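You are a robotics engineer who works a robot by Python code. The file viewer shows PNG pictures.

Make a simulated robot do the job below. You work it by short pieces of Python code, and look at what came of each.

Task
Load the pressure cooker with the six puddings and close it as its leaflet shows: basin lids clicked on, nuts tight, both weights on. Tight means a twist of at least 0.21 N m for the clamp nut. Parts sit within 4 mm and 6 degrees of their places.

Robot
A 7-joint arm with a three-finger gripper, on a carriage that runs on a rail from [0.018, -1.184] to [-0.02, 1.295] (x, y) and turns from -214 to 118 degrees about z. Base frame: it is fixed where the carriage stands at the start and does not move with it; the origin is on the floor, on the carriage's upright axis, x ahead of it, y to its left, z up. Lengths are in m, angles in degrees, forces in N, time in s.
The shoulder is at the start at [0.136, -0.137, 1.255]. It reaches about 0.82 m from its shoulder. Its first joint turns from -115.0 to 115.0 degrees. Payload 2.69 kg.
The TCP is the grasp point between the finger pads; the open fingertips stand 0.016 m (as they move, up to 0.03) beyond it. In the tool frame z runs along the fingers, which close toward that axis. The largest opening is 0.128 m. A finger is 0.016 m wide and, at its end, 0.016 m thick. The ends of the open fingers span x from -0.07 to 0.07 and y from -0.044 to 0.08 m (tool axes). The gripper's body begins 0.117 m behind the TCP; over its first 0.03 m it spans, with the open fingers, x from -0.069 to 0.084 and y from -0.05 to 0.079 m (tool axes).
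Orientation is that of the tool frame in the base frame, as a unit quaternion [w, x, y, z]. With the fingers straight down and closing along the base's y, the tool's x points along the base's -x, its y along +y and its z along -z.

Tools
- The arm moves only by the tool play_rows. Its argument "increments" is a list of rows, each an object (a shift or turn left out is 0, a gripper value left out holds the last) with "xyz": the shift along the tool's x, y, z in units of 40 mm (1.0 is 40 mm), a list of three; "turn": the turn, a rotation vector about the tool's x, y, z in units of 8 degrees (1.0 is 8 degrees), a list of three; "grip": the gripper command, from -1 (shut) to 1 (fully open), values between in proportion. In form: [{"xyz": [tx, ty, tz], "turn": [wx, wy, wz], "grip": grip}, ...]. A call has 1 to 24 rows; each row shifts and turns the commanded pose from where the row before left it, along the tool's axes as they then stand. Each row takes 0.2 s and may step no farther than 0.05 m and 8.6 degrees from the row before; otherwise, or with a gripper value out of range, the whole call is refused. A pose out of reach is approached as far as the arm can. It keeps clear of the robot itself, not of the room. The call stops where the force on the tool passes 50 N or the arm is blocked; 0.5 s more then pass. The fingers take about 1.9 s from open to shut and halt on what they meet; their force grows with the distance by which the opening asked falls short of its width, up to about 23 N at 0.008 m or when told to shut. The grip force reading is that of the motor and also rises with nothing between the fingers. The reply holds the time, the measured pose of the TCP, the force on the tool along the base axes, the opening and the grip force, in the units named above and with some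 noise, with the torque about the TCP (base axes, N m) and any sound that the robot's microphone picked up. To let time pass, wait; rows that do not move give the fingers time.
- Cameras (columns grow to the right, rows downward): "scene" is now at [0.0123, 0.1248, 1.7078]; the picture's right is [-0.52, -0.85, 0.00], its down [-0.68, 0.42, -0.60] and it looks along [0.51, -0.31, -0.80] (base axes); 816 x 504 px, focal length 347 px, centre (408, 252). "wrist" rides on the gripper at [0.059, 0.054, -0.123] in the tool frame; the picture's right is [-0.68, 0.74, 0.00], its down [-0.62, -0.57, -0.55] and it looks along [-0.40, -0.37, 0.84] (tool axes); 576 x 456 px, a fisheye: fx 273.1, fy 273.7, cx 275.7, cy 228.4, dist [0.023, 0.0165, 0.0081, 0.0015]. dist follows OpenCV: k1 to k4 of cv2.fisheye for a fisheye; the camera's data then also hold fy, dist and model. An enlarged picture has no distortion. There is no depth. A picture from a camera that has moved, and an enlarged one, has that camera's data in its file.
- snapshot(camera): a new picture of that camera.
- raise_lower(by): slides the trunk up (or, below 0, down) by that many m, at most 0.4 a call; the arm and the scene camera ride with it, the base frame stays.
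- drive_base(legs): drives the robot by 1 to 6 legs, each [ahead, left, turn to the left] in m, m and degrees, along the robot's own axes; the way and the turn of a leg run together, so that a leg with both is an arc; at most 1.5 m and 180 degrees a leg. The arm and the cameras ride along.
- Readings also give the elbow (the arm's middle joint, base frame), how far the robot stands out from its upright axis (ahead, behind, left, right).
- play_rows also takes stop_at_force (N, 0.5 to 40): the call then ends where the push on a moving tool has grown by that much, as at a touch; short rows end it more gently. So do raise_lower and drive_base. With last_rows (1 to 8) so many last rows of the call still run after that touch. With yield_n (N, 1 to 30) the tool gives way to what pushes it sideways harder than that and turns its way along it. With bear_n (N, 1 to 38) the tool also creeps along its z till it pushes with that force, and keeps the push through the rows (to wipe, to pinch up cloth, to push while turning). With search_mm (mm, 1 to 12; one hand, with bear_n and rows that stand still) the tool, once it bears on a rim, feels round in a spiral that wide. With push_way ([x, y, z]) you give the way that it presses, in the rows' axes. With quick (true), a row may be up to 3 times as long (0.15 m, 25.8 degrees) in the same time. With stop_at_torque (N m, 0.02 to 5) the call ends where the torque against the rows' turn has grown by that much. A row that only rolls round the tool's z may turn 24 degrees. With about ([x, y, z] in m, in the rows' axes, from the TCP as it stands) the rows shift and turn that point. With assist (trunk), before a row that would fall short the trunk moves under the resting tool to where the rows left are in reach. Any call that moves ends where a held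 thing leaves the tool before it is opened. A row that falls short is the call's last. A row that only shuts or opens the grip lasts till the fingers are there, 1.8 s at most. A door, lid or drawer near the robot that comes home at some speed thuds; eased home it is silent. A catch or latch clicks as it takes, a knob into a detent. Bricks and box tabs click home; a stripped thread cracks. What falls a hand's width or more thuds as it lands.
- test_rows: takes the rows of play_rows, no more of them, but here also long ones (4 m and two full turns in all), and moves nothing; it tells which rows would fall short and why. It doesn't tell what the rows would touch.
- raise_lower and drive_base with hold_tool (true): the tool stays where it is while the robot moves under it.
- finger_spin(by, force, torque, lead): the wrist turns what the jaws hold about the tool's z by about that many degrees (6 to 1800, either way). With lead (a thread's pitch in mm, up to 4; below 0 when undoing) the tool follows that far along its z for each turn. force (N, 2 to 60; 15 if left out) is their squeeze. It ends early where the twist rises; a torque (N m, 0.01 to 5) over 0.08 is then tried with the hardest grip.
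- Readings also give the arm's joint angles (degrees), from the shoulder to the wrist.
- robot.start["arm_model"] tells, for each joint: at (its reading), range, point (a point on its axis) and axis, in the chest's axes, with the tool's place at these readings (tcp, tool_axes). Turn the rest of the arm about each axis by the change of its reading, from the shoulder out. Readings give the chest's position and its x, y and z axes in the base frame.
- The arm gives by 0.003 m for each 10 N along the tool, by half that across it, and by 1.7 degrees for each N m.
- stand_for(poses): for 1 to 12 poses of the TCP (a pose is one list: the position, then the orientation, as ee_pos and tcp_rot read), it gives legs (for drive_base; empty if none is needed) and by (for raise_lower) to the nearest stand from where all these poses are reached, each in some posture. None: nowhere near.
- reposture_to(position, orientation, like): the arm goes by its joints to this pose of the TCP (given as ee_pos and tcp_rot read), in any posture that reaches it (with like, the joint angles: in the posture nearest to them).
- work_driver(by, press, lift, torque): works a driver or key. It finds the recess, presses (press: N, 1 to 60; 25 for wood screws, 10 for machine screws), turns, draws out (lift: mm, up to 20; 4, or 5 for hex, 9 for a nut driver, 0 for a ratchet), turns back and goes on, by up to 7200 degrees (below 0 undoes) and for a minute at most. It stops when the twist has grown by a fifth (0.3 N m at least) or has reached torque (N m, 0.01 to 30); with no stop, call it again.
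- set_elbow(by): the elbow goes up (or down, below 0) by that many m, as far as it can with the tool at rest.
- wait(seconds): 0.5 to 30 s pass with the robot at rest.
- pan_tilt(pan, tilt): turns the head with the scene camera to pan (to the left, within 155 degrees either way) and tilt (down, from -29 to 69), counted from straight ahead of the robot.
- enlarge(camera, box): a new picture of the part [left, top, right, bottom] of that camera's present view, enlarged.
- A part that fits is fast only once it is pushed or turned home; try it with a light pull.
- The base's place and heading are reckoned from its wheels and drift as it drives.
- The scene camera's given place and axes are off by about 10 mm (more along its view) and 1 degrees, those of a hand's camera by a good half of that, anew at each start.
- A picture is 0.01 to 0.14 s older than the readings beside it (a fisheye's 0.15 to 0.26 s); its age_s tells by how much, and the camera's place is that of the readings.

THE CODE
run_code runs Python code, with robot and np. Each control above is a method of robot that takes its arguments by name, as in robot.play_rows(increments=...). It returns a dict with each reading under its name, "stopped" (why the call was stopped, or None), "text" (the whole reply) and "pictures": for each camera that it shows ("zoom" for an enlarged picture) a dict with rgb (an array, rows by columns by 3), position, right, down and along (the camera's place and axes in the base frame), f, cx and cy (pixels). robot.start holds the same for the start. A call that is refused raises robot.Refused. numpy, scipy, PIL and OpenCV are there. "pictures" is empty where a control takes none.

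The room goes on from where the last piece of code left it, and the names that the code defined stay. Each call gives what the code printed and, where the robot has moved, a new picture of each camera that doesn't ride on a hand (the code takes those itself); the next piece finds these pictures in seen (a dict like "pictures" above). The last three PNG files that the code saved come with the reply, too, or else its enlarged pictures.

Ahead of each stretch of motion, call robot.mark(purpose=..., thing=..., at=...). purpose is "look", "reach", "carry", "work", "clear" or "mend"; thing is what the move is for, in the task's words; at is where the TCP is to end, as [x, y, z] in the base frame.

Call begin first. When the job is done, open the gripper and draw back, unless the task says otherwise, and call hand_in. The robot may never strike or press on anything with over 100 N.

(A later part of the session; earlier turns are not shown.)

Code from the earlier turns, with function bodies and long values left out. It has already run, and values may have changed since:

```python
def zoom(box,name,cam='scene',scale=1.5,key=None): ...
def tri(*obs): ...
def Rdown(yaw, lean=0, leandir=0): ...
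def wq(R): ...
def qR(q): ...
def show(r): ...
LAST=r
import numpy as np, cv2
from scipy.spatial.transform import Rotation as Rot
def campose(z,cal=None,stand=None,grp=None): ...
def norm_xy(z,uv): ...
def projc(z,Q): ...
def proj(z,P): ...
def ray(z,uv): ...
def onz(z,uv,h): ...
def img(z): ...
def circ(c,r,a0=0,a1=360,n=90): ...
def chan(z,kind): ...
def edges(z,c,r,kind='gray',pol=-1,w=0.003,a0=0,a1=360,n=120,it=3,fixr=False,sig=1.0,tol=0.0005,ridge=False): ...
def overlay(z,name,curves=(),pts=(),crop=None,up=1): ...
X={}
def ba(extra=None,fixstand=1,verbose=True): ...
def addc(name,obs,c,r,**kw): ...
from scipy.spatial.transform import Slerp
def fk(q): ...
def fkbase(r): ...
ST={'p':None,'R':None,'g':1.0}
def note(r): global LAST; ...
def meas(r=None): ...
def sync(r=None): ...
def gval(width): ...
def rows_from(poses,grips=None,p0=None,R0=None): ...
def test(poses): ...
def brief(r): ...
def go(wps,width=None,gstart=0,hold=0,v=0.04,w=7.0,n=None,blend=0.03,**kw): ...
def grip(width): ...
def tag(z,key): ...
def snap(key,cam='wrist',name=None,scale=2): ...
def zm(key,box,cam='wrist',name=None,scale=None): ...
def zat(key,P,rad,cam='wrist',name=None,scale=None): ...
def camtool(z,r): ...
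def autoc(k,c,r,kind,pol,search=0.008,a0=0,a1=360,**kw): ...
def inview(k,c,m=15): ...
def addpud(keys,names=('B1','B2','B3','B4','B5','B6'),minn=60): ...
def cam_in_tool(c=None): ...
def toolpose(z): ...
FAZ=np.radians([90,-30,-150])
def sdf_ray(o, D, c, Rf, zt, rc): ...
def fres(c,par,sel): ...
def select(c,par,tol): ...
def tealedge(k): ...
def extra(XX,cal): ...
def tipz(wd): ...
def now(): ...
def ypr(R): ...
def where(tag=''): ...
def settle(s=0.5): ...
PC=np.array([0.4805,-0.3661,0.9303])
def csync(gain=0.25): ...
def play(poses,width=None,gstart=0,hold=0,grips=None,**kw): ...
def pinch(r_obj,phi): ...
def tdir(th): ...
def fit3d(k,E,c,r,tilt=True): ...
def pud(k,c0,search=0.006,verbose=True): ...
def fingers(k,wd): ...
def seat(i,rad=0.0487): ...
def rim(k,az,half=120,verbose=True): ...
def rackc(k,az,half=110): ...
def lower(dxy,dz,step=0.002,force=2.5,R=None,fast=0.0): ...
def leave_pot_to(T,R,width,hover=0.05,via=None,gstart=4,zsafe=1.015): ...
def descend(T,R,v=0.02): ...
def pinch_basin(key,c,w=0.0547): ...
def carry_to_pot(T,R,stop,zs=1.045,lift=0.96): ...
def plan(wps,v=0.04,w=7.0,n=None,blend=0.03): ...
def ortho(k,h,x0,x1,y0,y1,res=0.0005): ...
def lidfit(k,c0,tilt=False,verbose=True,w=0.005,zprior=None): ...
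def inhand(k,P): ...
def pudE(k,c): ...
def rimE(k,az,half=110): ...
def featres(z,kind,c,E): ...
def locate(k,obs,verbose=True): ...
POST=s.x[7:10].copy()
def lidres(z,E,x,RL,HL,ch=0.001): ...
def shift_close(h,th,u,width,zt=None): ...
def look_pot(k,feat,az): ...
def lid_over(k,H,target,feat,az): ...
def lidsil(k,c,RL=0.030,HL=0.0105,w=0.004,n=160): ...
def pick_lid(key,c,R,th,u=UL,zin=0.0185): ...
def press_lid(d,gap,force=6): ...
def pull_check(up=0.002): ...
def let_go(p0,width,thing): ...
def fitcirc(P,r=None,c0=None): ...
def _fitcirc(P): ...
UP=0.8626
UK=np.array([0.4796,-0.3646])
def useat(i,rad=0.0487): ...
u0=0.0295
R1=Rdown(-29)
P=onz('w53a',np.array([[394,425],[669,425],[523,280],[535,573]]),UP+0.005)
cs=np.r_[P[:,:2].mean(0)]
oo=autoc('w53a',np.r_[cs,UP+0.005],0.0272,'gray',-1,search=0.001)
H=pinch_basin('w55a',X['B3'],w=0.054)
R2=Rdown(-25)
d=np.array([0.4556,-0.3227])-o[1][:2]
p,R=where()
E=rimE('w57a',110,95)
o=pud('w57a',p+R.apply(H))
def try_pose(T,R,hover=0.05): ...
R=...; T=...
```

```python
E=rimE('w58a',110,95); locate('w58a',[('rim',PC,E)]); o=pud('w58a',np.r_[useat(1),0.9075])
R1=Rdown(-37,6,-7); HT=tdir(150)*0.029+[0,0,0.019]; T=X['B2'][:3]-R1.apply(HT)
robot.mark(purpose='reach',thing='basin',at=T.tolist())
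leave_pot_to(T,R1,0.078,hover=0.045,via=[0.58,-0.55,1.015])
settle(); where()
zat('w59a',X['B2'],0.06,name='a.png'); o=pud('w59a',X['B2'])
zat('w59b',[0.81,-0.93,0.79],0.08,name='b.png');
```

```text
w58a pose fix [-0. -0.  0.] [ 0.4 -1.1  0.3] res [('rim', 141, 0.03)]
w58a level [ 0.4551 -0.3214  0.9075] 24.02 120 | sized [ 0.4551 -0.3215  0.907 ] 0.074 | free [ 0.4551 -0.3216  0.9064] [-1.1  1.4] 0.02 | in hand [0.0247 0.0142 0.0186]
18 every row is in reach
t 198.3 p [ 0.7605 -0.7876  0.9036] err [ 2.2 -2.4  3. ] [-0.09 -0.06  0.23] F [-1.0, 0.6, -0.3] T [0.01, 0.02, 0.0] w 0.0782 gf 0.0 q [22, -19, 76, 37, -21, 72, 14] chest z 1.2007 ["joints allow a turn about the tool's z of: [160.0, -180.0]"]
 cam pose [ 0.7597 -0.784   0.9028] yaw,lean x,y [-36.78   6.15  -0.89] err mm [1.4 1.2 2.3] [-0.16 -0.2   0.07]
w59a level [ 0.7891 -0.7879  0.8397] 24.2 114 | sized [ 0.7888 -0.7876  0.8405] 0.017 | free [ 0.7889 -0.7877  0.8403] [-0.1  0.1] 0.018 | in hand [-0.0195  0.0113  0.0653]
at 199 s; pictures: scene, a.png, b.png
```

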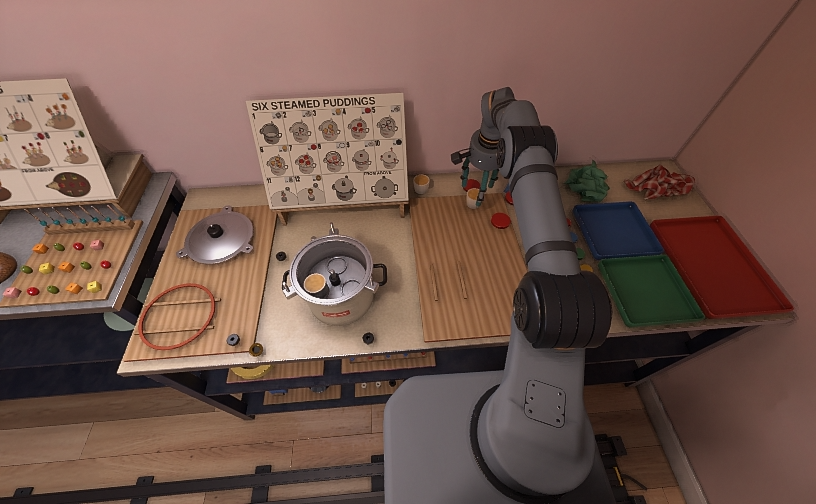

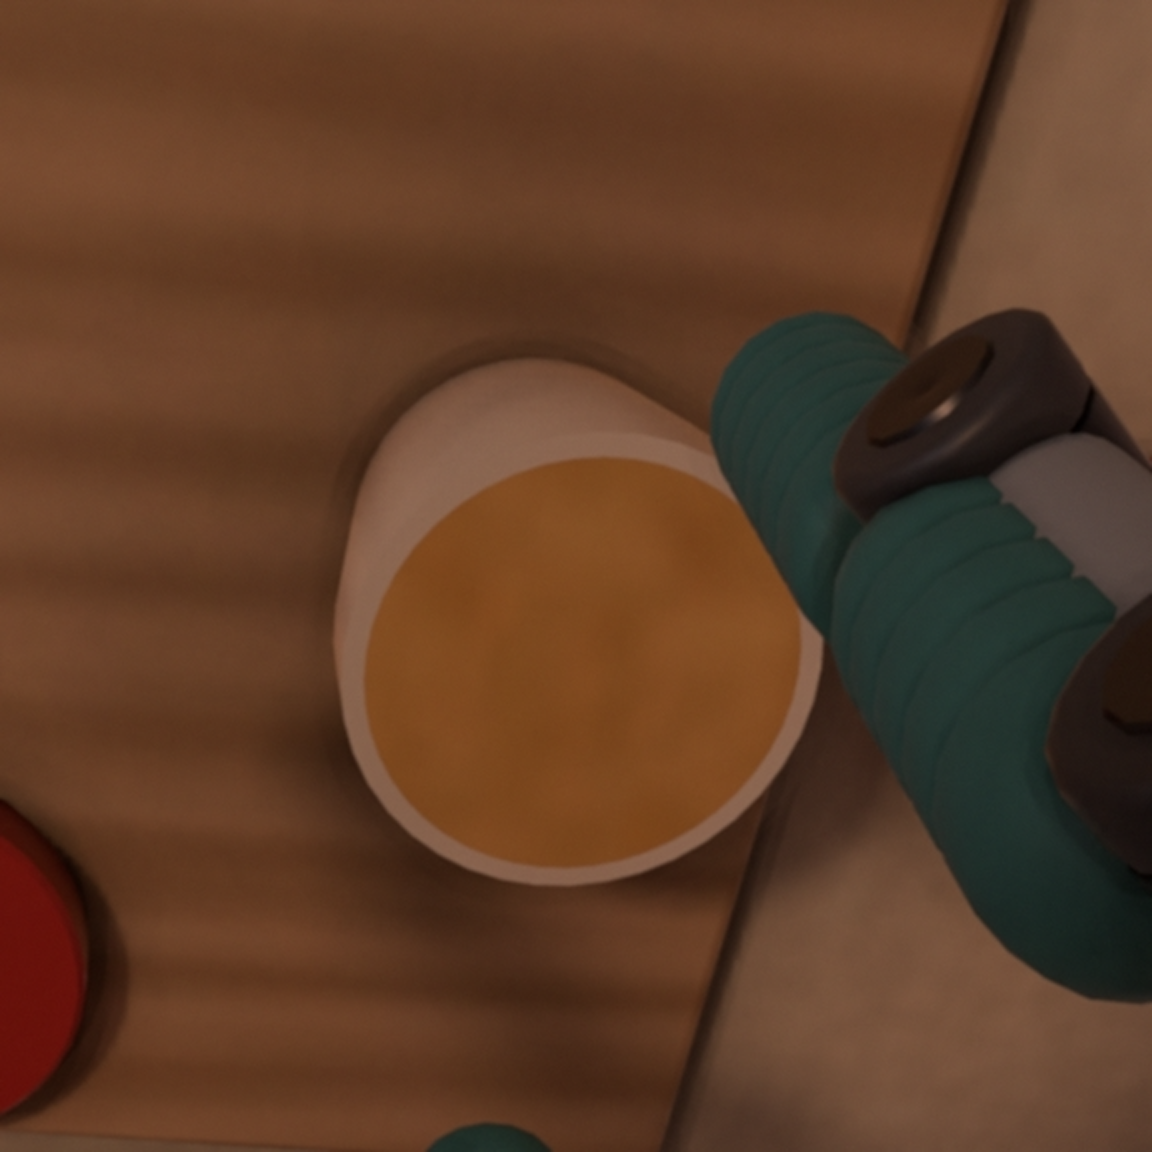

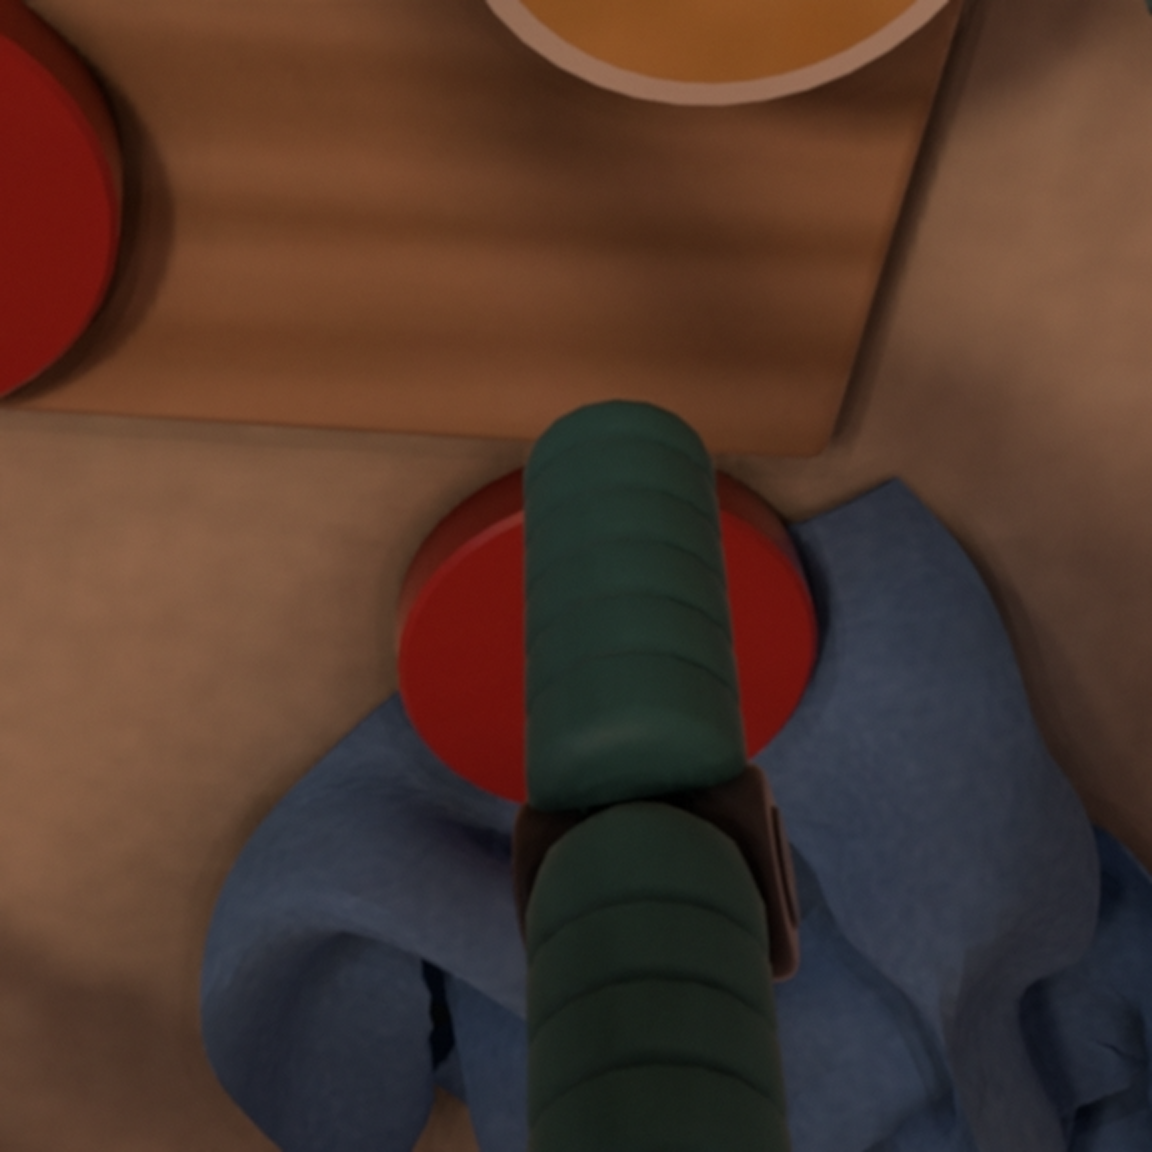

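```python
T=np.r_[o[1][:2],0.8402]-R1.apply(HT)
descend(T,R1)
r=grip(0.054); settle()
zat('w60a',X['B2'],0.06,name='b.png'); o=pud('w60a',X['B2']); H=inhand('w60a',o[2]); print('H',H,H@tdir(150),H@tdir(60),LAST['gripper_force'])
assert LAST['gripper_force']>5 and np.abs(o[3]).max()<2
R2=Rdown(-18,6,12)
T=np.r_[useat(0),0.9095]-R2.apply(H)
robot.mark(purpose='carry',thing='basin',at=T.tolist())
csync(); p0=ST['p'].copy()
p=plan([(p0+[0,0,0.04],None),([0.70,-0.73,0.97],Rdown(-33,6,-3)),([0.56,-0.52,1.03],R2),(np.r_[T[:2],1.03],R2),(T+[0,0,0.035],R2)],blend=0.035); t=test(p); print(len(p),t); assert t.startswith('every')
play(p); settle(); p,R=where()
zm('w61a',[100,40,440,330])
E=rimE('w61a',120,95); locate('w61a',[('rim',PC,E)])
o=pud('w61a',p+R.apply(H)); print(useat(0)-o[2][:2])
overlay('w61a','a.png',curves=[circ(np.r_[useat(i),UP+0.006],rr) for i in (0,2) for rr in (0.0237,0.0272)]+[circ(POST,0.004,n=20)]);
```

```text
t 199.9 p [ 0.758  -0.7855  0.8559] err [-0.2 -1.7 -0.2] [ 0.03 -0.1   0.1 ] F [0.3, 0.1, -0.8] T [0.0, -0.03, 0.0] w 0.0782 gf 0.2 q [21, -18, 81, 36, -19, 67, 15] chest z 1.2007 ["joints allow a turn about the tool's z of: [160.0, -180.0]"]
t 201.2 p [ 0.7583 -0.7856  0.8562] err [ 0.1 -1.8  0.1] [-0.12 -0.17  0.23] F [0.1, -0.5, 0.4] T [0.02, 0.01, 0.02] w 0.0603 gf 13.6 q [21, -18, 81, 36, -19, 67, 15] chest z 1.2007 ['mean force: [0.47, -0.14, -0.15]', "joints allow a turn about the tool's z of: [160.0, -180.0]"]
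w60a level [ 0.7888 -0.7876  0.8397] 23.98 82 | sized [ 0.7891 -0.788   0.839 ] 0.022 | free [ 0.7891 -0.788   0.8389] [0.  0.2] 0.021 | in hand [-0.0244  0.0152  0.0196]
H [-0.0244  0.0152  0.0196] 0.02876387646132495 0.0009358123843164929 13.5
18 every row is in reach
t 205.7 p [ 0.4992 -0.3733  0.9606] err [ 0.7 -0.9 -0.4] [-0.2   0.01  0.01] F [0.3, -0.6, -0.7] T [-0.02, 0.03, 0.0] w 0.0603 gf 12.6 q [23, -79, 52, 75, -21, 58, 62] chest z 1.2002 ["joints allow a turn about the tool's z of: [110.0, -230.0]"]
 cam pose [ 0.497  -0.3718  0.9621] yaw,lean x,y [-17.91   5.83   1.2 ] err mm [-1.5  0.6  1.1] [-0.05  0.03 -0.04]
w61a pose fix [-0. -0.  0.] [ 0.5 -0.7 -1.2] res [('rim', 190, 0.02)]
w61a level [ 0.5266 -0.3649  0.9456] 23.7 78 | sized [ 0.5278 -0.3658  0.9434] 0.043 | free [ 0.5273 -0.3652  0.9445] [ 0.9 -0.2] 0.024 | in hand [-0.0245  0.0153  0.0195]
[0.001 0.   ]
at 206 s; pictures: scene, b.png, a.png
```

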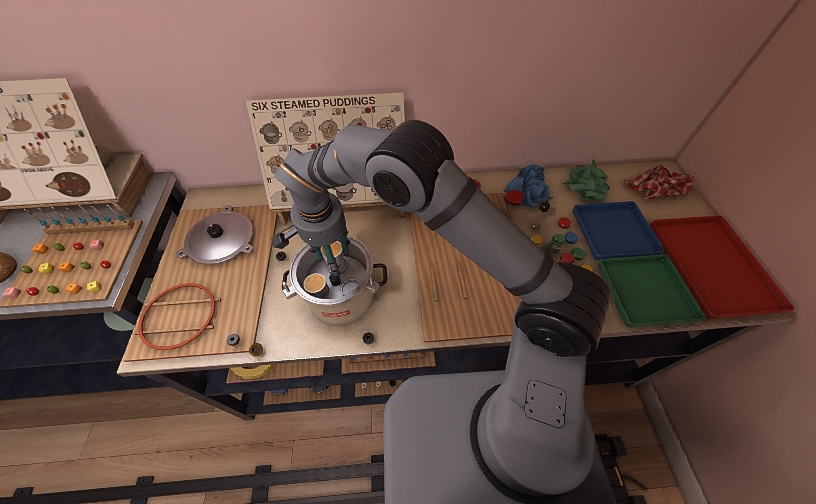

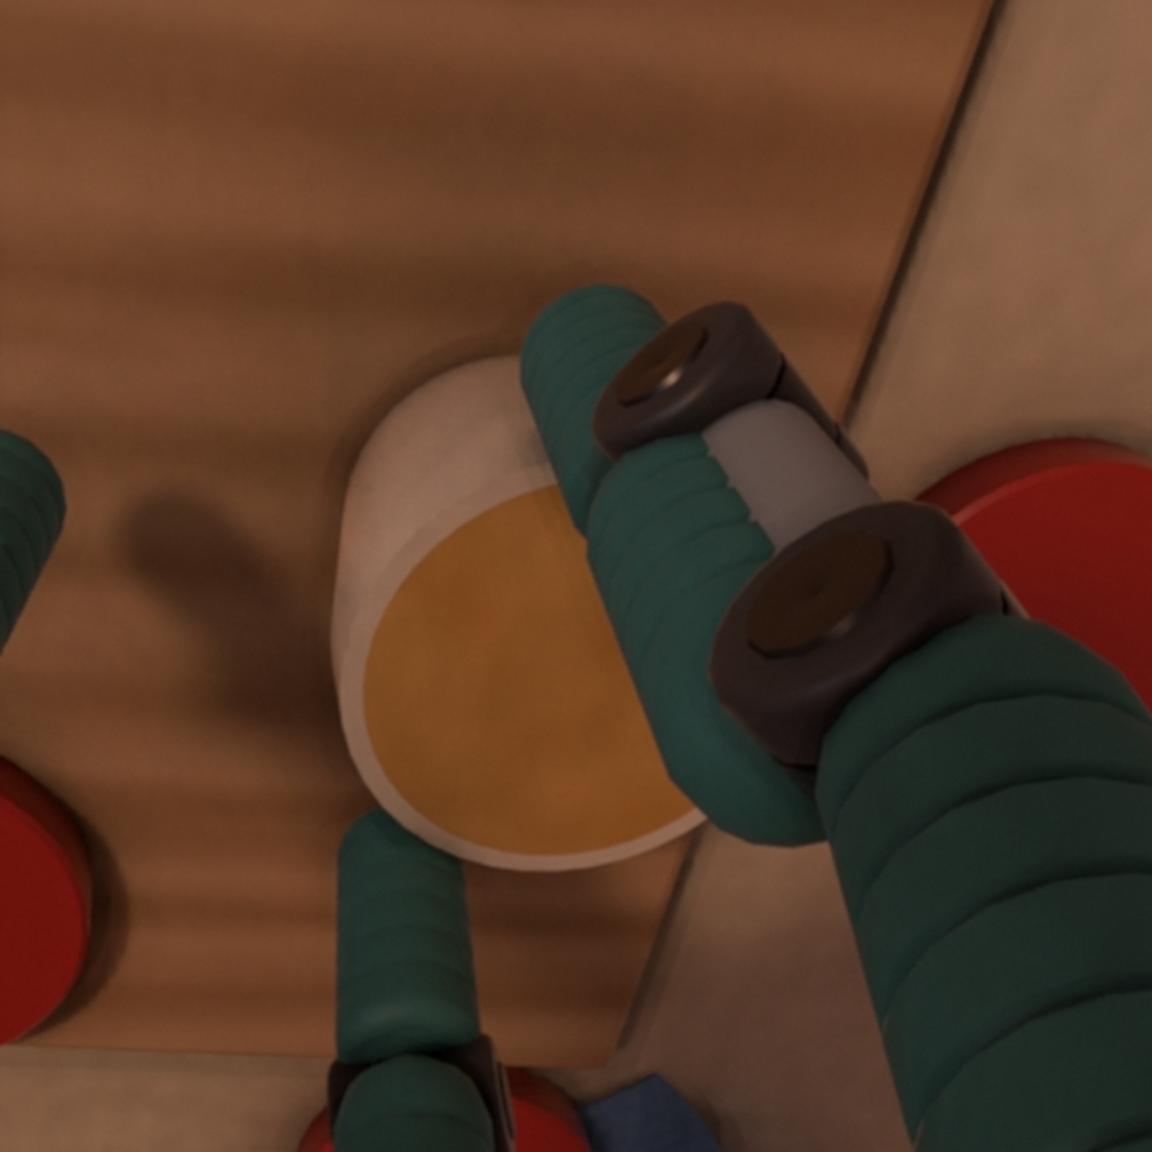

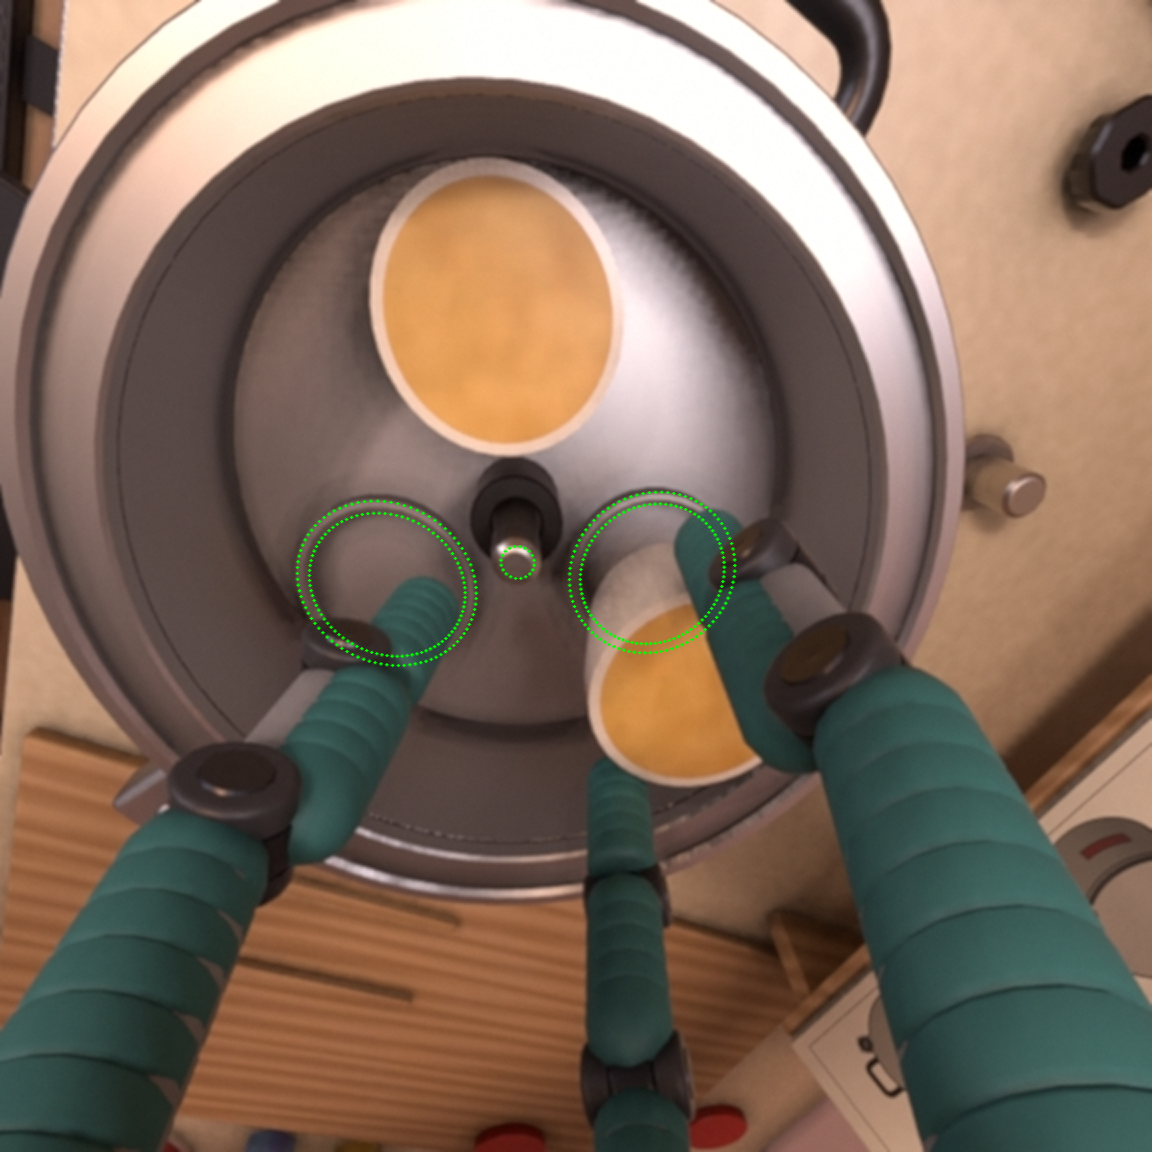

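```python
csync()
r=lower([0.0008,0.0],0.041,fast=0.025,force=1.8,step=0.0015); settle(); brief(LAST); p,R=where()
zm('w62a',[100,40,440,330])
E=rimE('w62a',120,95); locate('w62a',[('rim',PC,E)])
o=pud('w62a',p+R.apply(H)); print(useat(0)-o[2][:2])
assert o[2][2]<0.9115
robot.mark(purpose='clear',thing='basin',at=[p[0],p[1],1.015])
grip(0.074); settle()
zm('w63a',[100,40,440,330],name='a.png')
E=rimE('w63a',120,95); locate('w63a',[('rim',PC,E)])
pud('w63a',np.r_[useat(0),0.908]); pud('w63a',np.r_[useat(1),0.908]);
```

```text
t 209.6 p [ 0.5012 -0.3723  0.9252] err [ 3.4 -0.5  4.1] [-0.21 -0.11  0.02] F [1.0, 0.0, -0.2] T [0.01, 0.01, 0.02] w 0.0603 gf 13.7 q [24, -80, 56, 74, -20, 52, 64] chest z 1.1995 ["joints allow a turn about the tool's z of: [110.0, -230.0]", "stopped in row 14: the force on the tool changed by as much as was asked; the commanded pose now lies on the row's line, as far along as the tool got"]
STOPPED stopped in row 14: the force on the tool changed by as much as was asked; the commanded pose now lies on the row's line, as far along as the tool got
t 210.1 p [ 0.5012 -0.3724  0.9251] err [ 2.1 -0.9 -0.5] [-0.16 -0.09  0.04] F [-0.5, 0.1, -0.2] T [0.01, 0.01, 0.0] w 0.0603 gf 12.9 q [24, -80, 56, 74, -20, 52, 64] chest z 1.1996 ['mean force: [-0.37, 0.06, -0.38]']
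 cam pose [ 0.4991 -0.3716  0.9255] yaw,lean x,y [-17.93   5.89   1.12] err mm [-0.  -0.  -0.1] [-0.05 -0.02 -0.04]
w62a pose fix [-0.  0. -0.] [-0.3 -1.4 -0. ] res [('rim', 101, 0.09)]
w62a level [ 0.5285 -0.3659  0.909 ] 23.75 76 | sized [ 0.5297 -0.3668  0.9069] 0.057 | free [ 0.5297 -0.3668  0.9067] [0.3 0.9] 0.022 | in hand [-0.0257  0.0144  0.022 ]
[-0.0014  0.0016]
t 210.9 p [ 0.5012 -0.3724  0.9251] err [ 2.1 -0.9 -0.5] [-0.16 -0.09  0.04] F [-0.1, 0.2, 0.6] T [-0.05, 0.01, 0.03] w 0.0747 gf 0.1 q [24, -80, 56, 74, -20, 52, 64] chest z 1.1996 ['mean force: [0.11, 0.29, 0.09]', "joints allow a turn about the tool's z of: [110.0, -230.0]"]
Traceback (most recent call last):
  File "code81", line 11, in <module>
    E=rimE('w63a',120,95); locate('w63a',[('rim',PC,E)])
                           ~~~~~~^^^^^^^^^^^^^^^^^^^^^^^
IndexError: index 1 is out of bounds for axis 1 with size 1
at 211 s; pictures: scene, a.png
```

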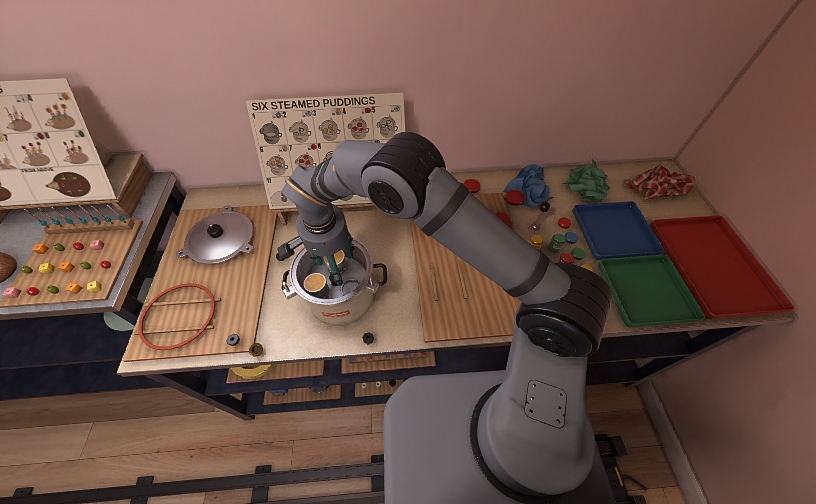

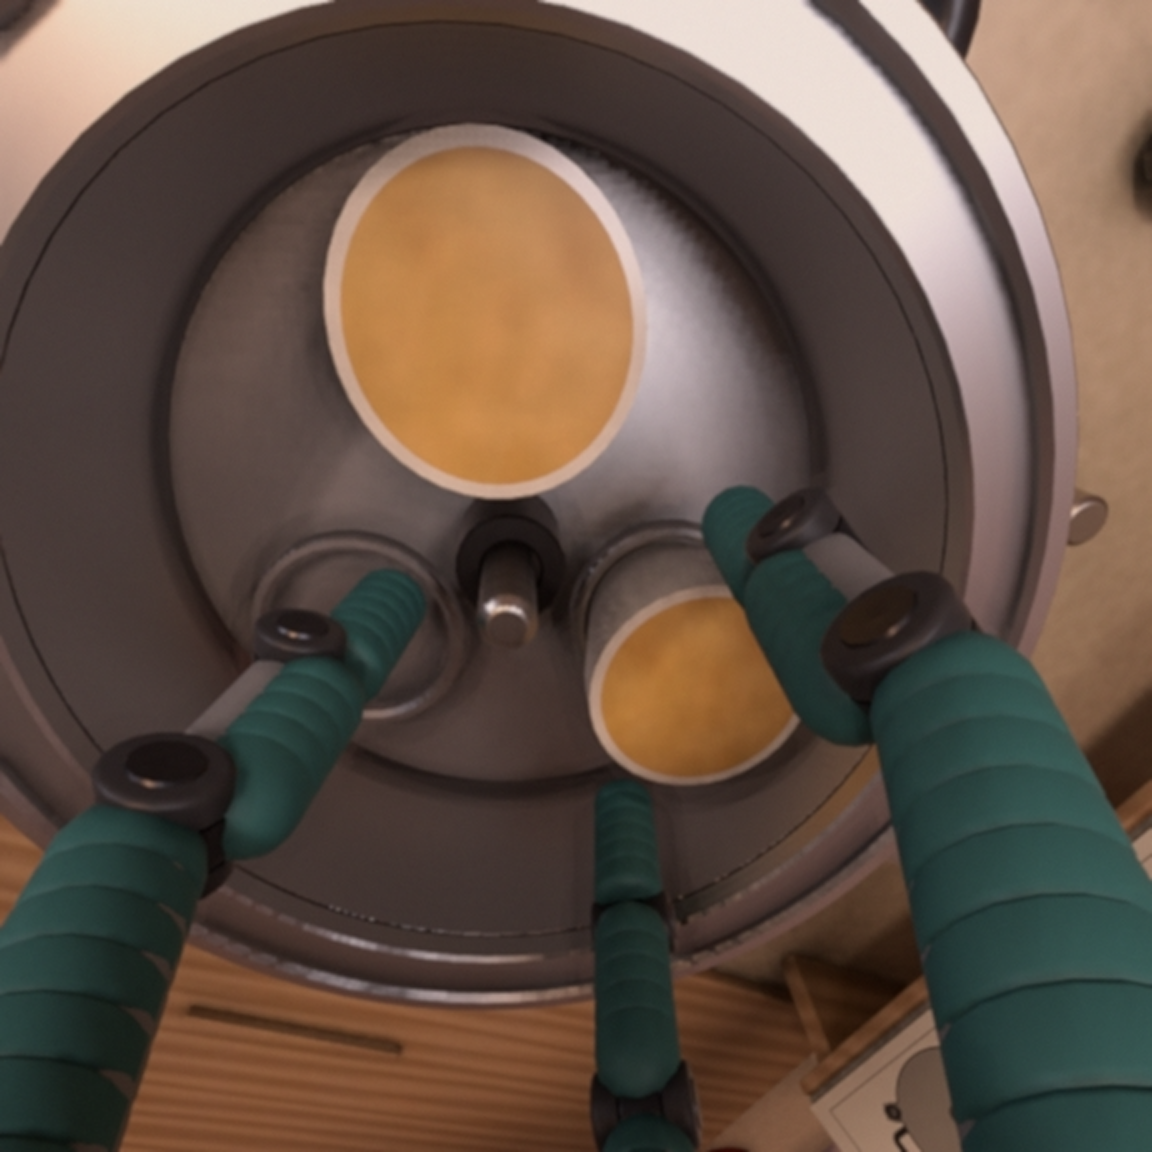

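```python
def hand_spheres(wd):
    rho=wd/2+0.008; zt=tipz(wd); S=[]
    for a in FAZ:
        u=np.array([np.cos(a),np.sin(a),0]); v=np.array([-u[1],u[0],0]); z=np.array([0,0,1.])
        for s in np.linspace(0.005,0.078,14): S.append(np.r_[u*rho+z*(zt-s),0.0085])
        for s,o in [(0.041,0.006),(0.079,0.007)]:
            for t in (-0.006,0.006): S.append(np.r_[u*(rho+o)+v*t+z*(zt-s),0.0095])
        k=u*(rho+0.007)+z*(zt-0.079); b=u*0.042-z*0.12
        for t in np.linspace(0,1,8): S.append(np.r_[k+(b-k)*t,0.010])
    for zz in (-0.13,-0.16,-0.19):
        for a in np.radians(np.arange(0,360,30)): S.append([0.046*np.cos(a),0.046*np.sin(a),zz,0.014])
    S.append([0.066,0.06,-0.138,0.028])
    for zz in (-0.22,-0.26,-0.30): S.append([0,0,zz,0.06])
    return np.array(S)
def hand_world(T,R,wd):
    S=hand_spheres(wd); return T+R.apply(S[:,:3]),S[:,3]
def clear_far(T,R,wd):
    P,rr=hand_world(T,R,wd)
    n=np.array([-0.259,0,0.149]); n/=np.linalg.norm(n)
    d1=np.maximum((P-[0.7547,0,0.864])@n,0); dy=np.maximum(-0.573-P[:,1],0); dz=np.maximum(0.835-P[:,2],0)
    leaf=(np.sqrt(d1**2+dy**2+dz**2)-rr).min(); wall=(0.958-P[:,0]-rr).min()
    dx=np.maximum(P[:,0]-0.835,0); dyy=np.maximum(-0.902-P[:,1],0); board=(np.sqrt(dx**2+dyy**2+np.maximum(P[:,2]-0.792,0)**2)-rr).min()
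    return np.round(np.array([leaf,wall,board])*1000,1)
HT=tdir(30)*0.021+[0,0,0.015]
for th in [34,38,42]:
    for az in [20,25,30,35]:
        R=Rdown(az+30,th,az); T=X['B1'][:3]-R.apply(HT); wc_=T-R.apply([0,0,0.28])
        print(th,az,'clear leaflet,wall,board',clear_far(T,R,0.076),'wrist',np.linalg.norm(wc_[:2]-[0.0705,-0.6942]).round(3),wc_[2].round(3))
print(X['B1'],onz('s2a',np.array([[0,0]]),0.8))
zm('s63a',[400,150,500,310],cam='scene',name='a.png');
```

```text
34 20 clear leaflet,wall,board [ 1.3 13.  35. ] wrist 0.671 1.083
34 25 clear leaflet,wall,board [ 4.2 15.  32.4] wrist 0.676 1.083
34 30 clear leaflet,wall,board [ 7.3 17.5 30.1] wrist 0.682 1.083
34 35 clear leaflet,wall,board [ 7.7 20.3 28. ] wrist 0.689 1.083
38 20 clear leaflet,wall,board [ 1.9 15.2 35.5] wrist 0.654 1.072
38 25 clear leaflet,wall,board [ 4.8 17.1 33. ] wrist 0.66 1.072
38 30 clear leaflet,wall,board [ 8.1 19.4 30.6] wrist 0.667 1.072
38 35 clear leaflet,wall,board [ 9.  22.2 28.4] wrist 0.675 1.072
42 20 clear leaflet,wall,board [ 2.4 17.6 36.1] wrist 0.639 1.06
42 25 clear leaflet,wall,board [ 5.5 19.4 33.5] wrist 0.645 1.06
42 30 clear leaflet,wall,board [ 8.8 21.7 31.1] wrist 0.652 1.06
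42 35 clear leaflet,wall,board [10.5 24.3 28.9] wrist 0.661 1.06
[ 0.88   -0.6237  0.8269  0.0243] [[ 1.0033 -0.2844  0.8   ]]
at 211 s; pictures: a.png
```

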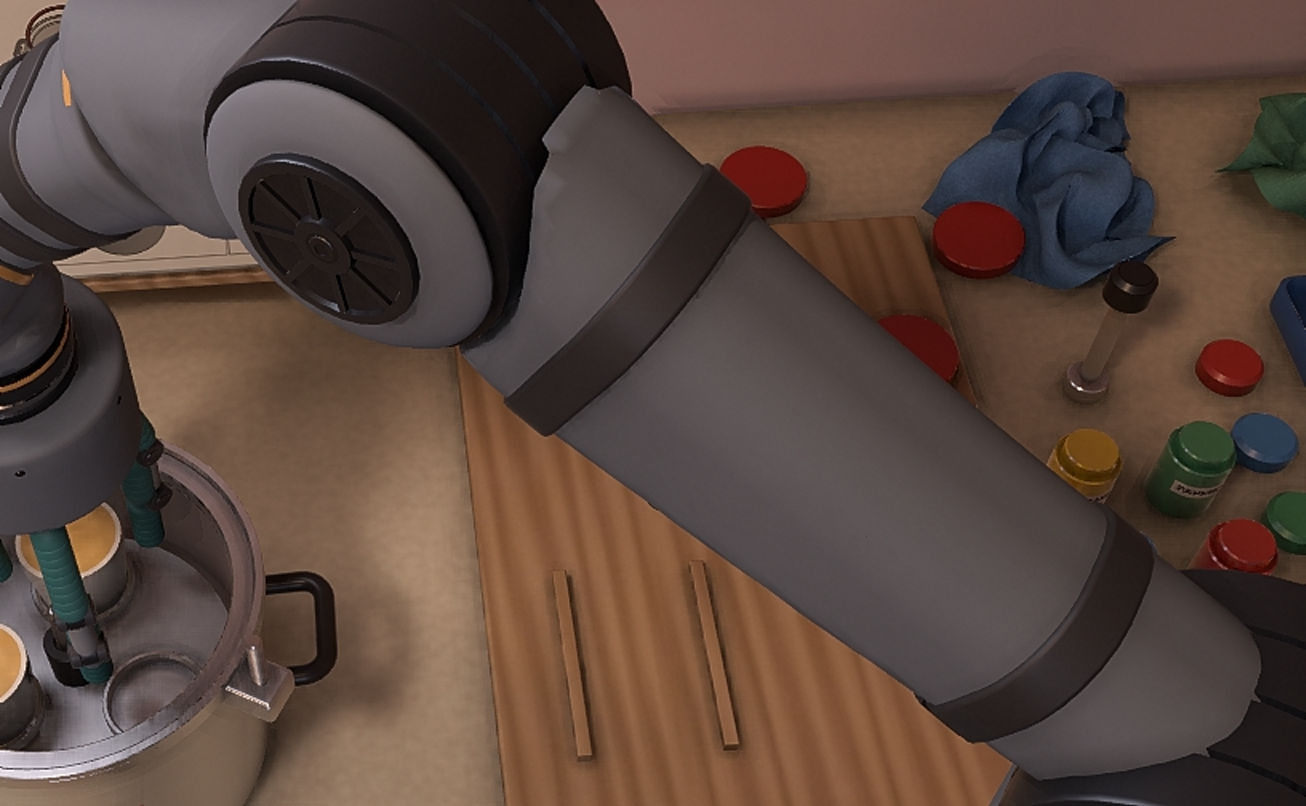

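```python
snap('s_now','scene','a.png')
print(X)
```

```text
{'studB': array([ 0.5931, -0.3645,  0.9667]), 'studL': array([ 0.423 , -0.2692,  0.9666]), 'studR': array([ 0.4259, -0.4651,  0.9667]), 'post': array([ 0.7225, -0.6631,  0.9231]), 'hub': array([ 0.5028, -0.6669,  0.83  ]), 'lh1': array([0.6428, 0.1116, 0.8072]), 'lh2': array([ 0.6458, -0.0838,  0.8072]), 'lh3': array([0.8138, 0.0167, 0.8072]), 'vent': array([0.6996, 0.0148, 0.8589]), 'nutA': array([ 0.3619, -0.103 ,  0.8116]), 'nutB': array([ 0.6209, -0.1819,  0.7993]), 'weight': array([ 0.6623, -0.281 ,  0.8203]), 'wring': array([ 0.3363, -0.1627,  0.8001]), 'B1': array([ 0.88  , -0.6237,  0.8269,  0.0243]), 'B2': array([ 0.7889, -0.789 ,  0.8397,  0.0242]), 'B3': array([ 0.6251, -0.7916,  0.8397,  0.0241]), 'B4': array([ 0.5432, -0.793 ,  0.8398,  0.024 ]), 'B5': array([ 0.3795, -0.7956,  0.8396,  0.0241]), 'B6': array([ 0.3566, -0.6751,  0.8392,  0.0241]), 'L1': array([ 0.8797, -0.7997,  0.7922]), 'L2': array([ 0.8121, -0.9336,  0.7947]), 'L3': array([ 0.709 , -0.8628,  0.8027]), 'L4': array([ 0.5495, -0.877 ,  0.8028]), 'L5': array([ 0.463 , -0.8661,  0.8028]), 'L6': array([ 0.3807, -0.8678,  0.8028]), 'cornerR': array([ 0.3374, -0.9028,  0.7905]), 'cornerL': array([ 0.3322, -0.5855,  0.7903]), 'lr1': array([ 0.6977, -0.6215,  0.8111]), 'lr2': array([ 0.6993, -0.7068,  0.8112]), 'lr3': array([ 0.7716, -0.6627,  0.8111]), 'ur1': array([ 0.4777, -0.6253,  0.8081]), 'ur3': array([ 0.5515, -0.6661,  0.809 ]), 'leafBR': array([ 0.7547, -0.5721,  0.864 ]), 'nutC': array([ 0.3473, -0.4419,  0.7992]), 'potin': array([ 0.4804, -0.366 ,  0.9303,  0.0853])}
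at 211 s; pictures: a.png
```

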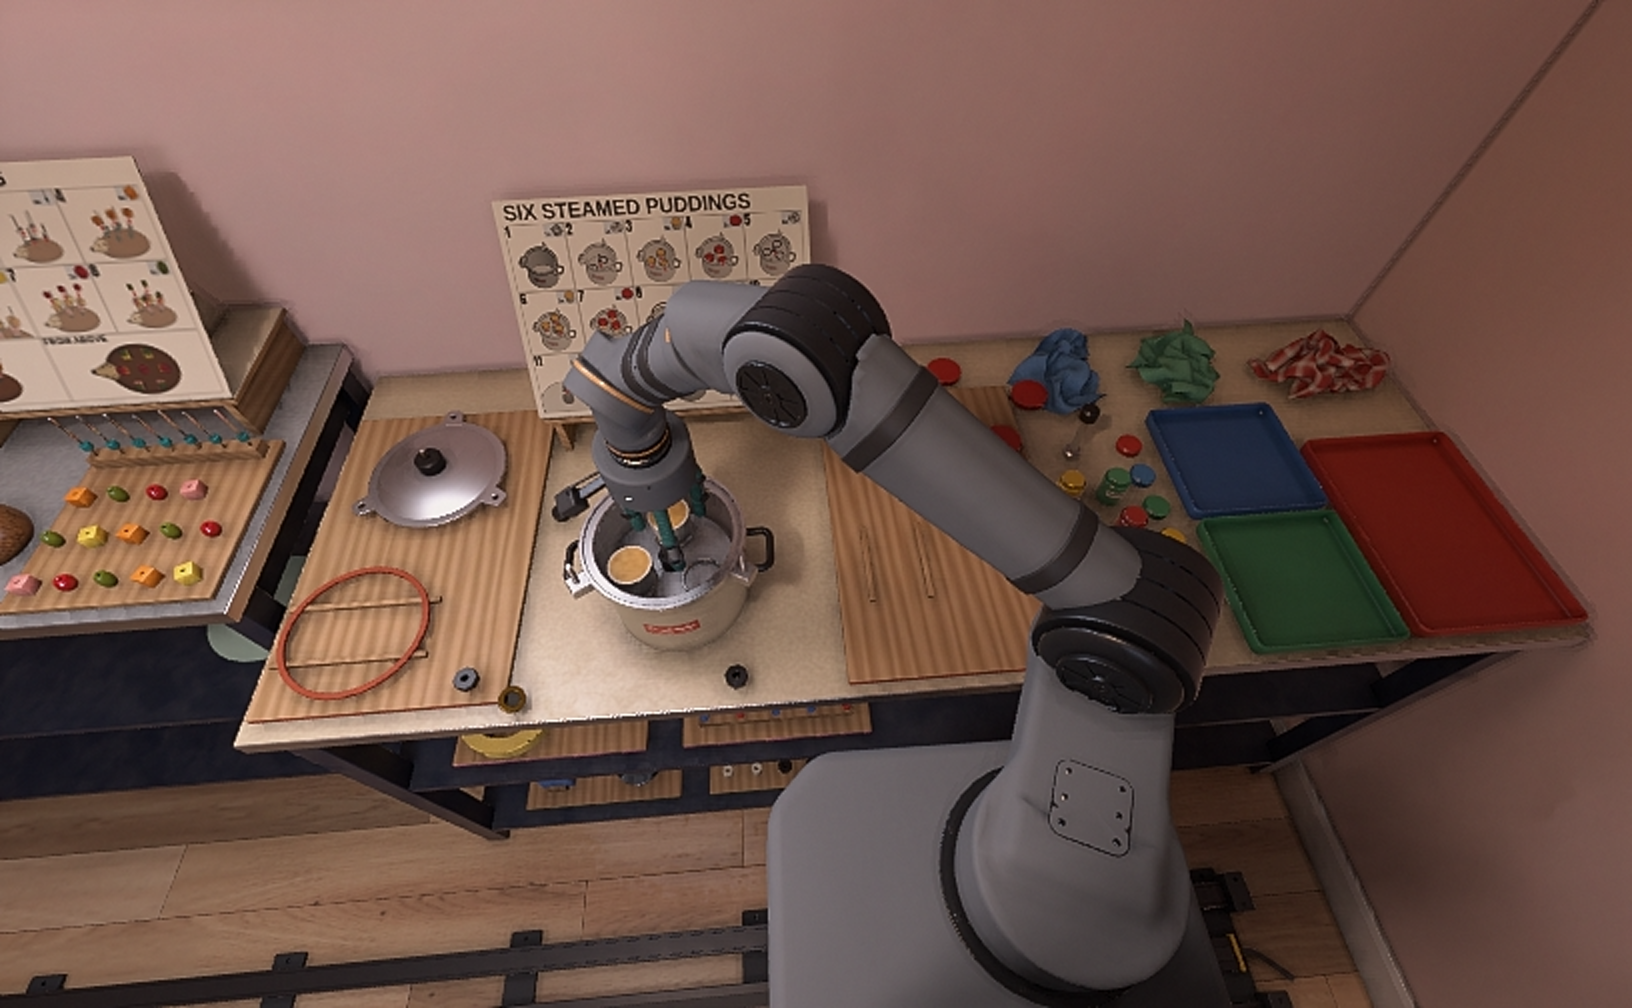

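```python
B1=X['B1'][:3].copy()
HT=tdir(30)*0.021+np.array([0,0,0.015])
for th_,az_ in [(38,30),(40,30),(42,30),(42,33),(44,30),(44,25),(42,25)]:
    R=Rdown(az_+30,th_,az_); T=B1-R.apply(HT); a=R.apply([0,0,1.])
    W=T-0.28*a
    print(th_,az_,'T',T.round(4),'clear',clear_far(T,R,0.076),clear_far(T-0.04*a,R,0.076),clear_far(T-0.08*a,R,0.076),'lift',clear_far(T+[0,0,0.02],R,0.055),'W',W.round(3),np.linalg.norm(W[:2]-[0.0705,-0.694]).round(3))
    print('   ',robot.stand_for(poses=[list(T)+list(wq(R))])['text'][:300])
    p0=ST['p']
    poses=[(np.r_[p0[:2],1.015],ST['R']),(np.array([0.62,-0.62,1.03]),R),(T-0.08*a,R),(T,R)]
    print('   ',robot.test_rows(increments=rows_from(poses))['text'][:500])
```

```text
38 30 T [ 0.8863 -0.6201  0.8517] clear [ 8.1 19.4 30.6] [18.3 40.8 50.6] [30.6 62.1 81.8] lift [11.3 25.8 53.1] W [ 0.737 -0.706  1.072] 0.667
    legs: [[0.0, 0.0, 15.0]]
by: -0.1
    every row is in reach
40 30 T [ 0.8855 -0.6205  0.8519] clear [ 8.5 20.5 30.8] [18.7 42.8 49.8] [31.6 65.1 80.1] lift [11.2 26.7 53.5] W [ 0.73  -0.71   1.066] 0.659
    legs: [[0.0, 0.0, 15.0]]
by: -0.1
    every row is in reach
42 30 T [ 0.8848 -0.6209  0.8521] clear [ 8.8 21.7 31.1] [19.1 44.8 49. ] [32.5 68.  78.4] lift [11.1 27.6 53.8] W [ 0.723 -0.715  1.06 ] 0.652
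    legs: [[0.0, 0.0, 15.0]]
by: -0.1
    every row is in reach
42 33 T [ 0.8846 -0.6207  0.8521] clear [11.  23.2 29.8] [21.2 45.6 48.9] [35.8 68.1 78.4] lift [11.6 28.9 52.8] W [ 0.727 -0.723  1.06 ] 0.658
    legs: [[0.0, 0.0, 15.0]]
by: -0.1
    every row is in reach
44 30 T [ 0.884  -0.6214  0.8523] clear [ 9.2 22.9 31.4] [19.5 46.9 48.1] [33.4 71.  76.7] lift [11.1 28.5 54.1] W [ 0.716 -0.719  1.054] 0.646
    legs: [[0.0, 0.0, 15.0]]
by: -0.1
    every row is in reach
44 25 T [ 0.8842 -0.6217  0.8523] clear [ 5.8 20.7 33.8] [16.1 45.9 48.3] [27.8 71.1 76.7] lift [10.5 26.6 55.8] W [ 0.708 -0.704  1.054] 0.637
    legs: [[0.0, 0.0, 15.0]]
by: -0.1
    every row is in reach
42 25 T [ 0.885  -0.6214  0.8521] clear [ 5.5 19.4 33.5] [15.7 43.7 49.2] [27.  68.  78.4] lift [10.6 25.6 55.5] W [ 0.715 -0.701  1.06 ] 0.645
    legs: [[0.0, 0.0, 15.0]]
by: -0.1
    every row is in reach
at 211 s; pictures: scene
```

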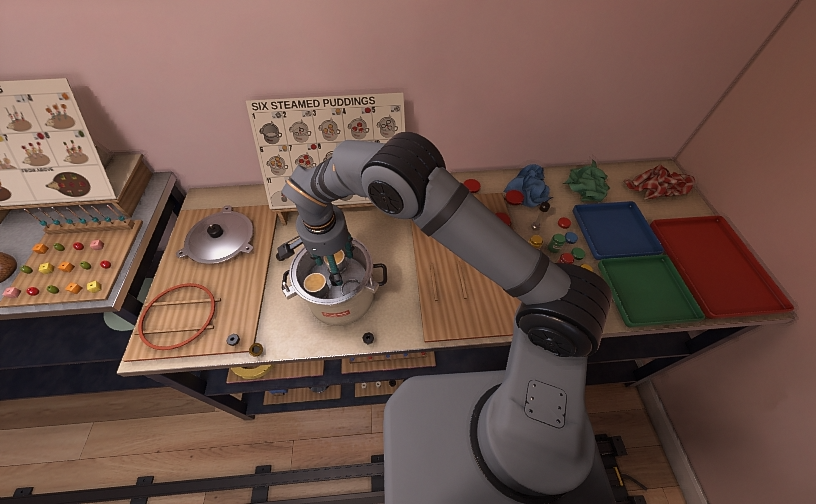

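```python
csync(); p0=ST['p'].copy(); R0=ST['R']
RB=Rdown(62,43,32); aB=RB.apply([0,0,1.]); TB=B1-RB.apply(HT)
Rm=Slerp([0,1],Rot.concatenate([R0,RB]))([0.45])[0]
p=plan([(np.r_[p0[:2],1.015],None),(np.array([0.625,-0.56,1.015]),Rm),(TB-0.15*aB,RB),(TB-0.065*aB,RB)],blend=0.035)
cl=np.array([clear_far(q,R,0.076) for q,R in p]); print(len(p),cl.min(0)); t=test(p); print(t)
assert t.startswith('every') and cl.min()>15
robot.mark(purpose='reach',thing='sixth pudding basin',at=TB.tolist())
k=next(i for i,(q,_) in enumerate(p) if q[2]>0.985)
play(p,width=0.077,gstart=k) if False else play(p)
settle(); where()
snap('B1a','wrist','a.png'); zat('B1az',B1,0.09,name='b.png')
o=pud('B1az',B1)
```

```text
18 [29.7 60.8 66.6]
every row is in reach
t 215.6 p [ 0.849  -0.6434  0.8998] err [2.3 1.1 0. ] [ 0.23  0.06 -0.07] F [-0.1, -0.4, -0.3] T [0.01, 0.0, 0.0] w 0.0746 gf 0.0 q [46, -53, 86, 33, 32, 31, -93] chest z 1.1986 ["joints allow a turn about the tool's z of: [320.0, -90.0]"]
 cam pose [ 0.8478 -0.6417  0.8988] yaw,lean x,y [54.69 33.15 20.75] err mm [ 1.1  2.8 -0.9] [ 0.18  0.07 -0.16]
B1az level [ 0.8783 -0.624   0.8269] 24.01 120 | sized [ 0.8789 -0.6237  0.8265] 0.036 | free [ 0.8788 -0.6237  0.8265] [ 0. -0.] 0.032 | in hand [0.0207 0.0104 0.0773]
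at 216 s; pictures: scene, a.png, b.png
```

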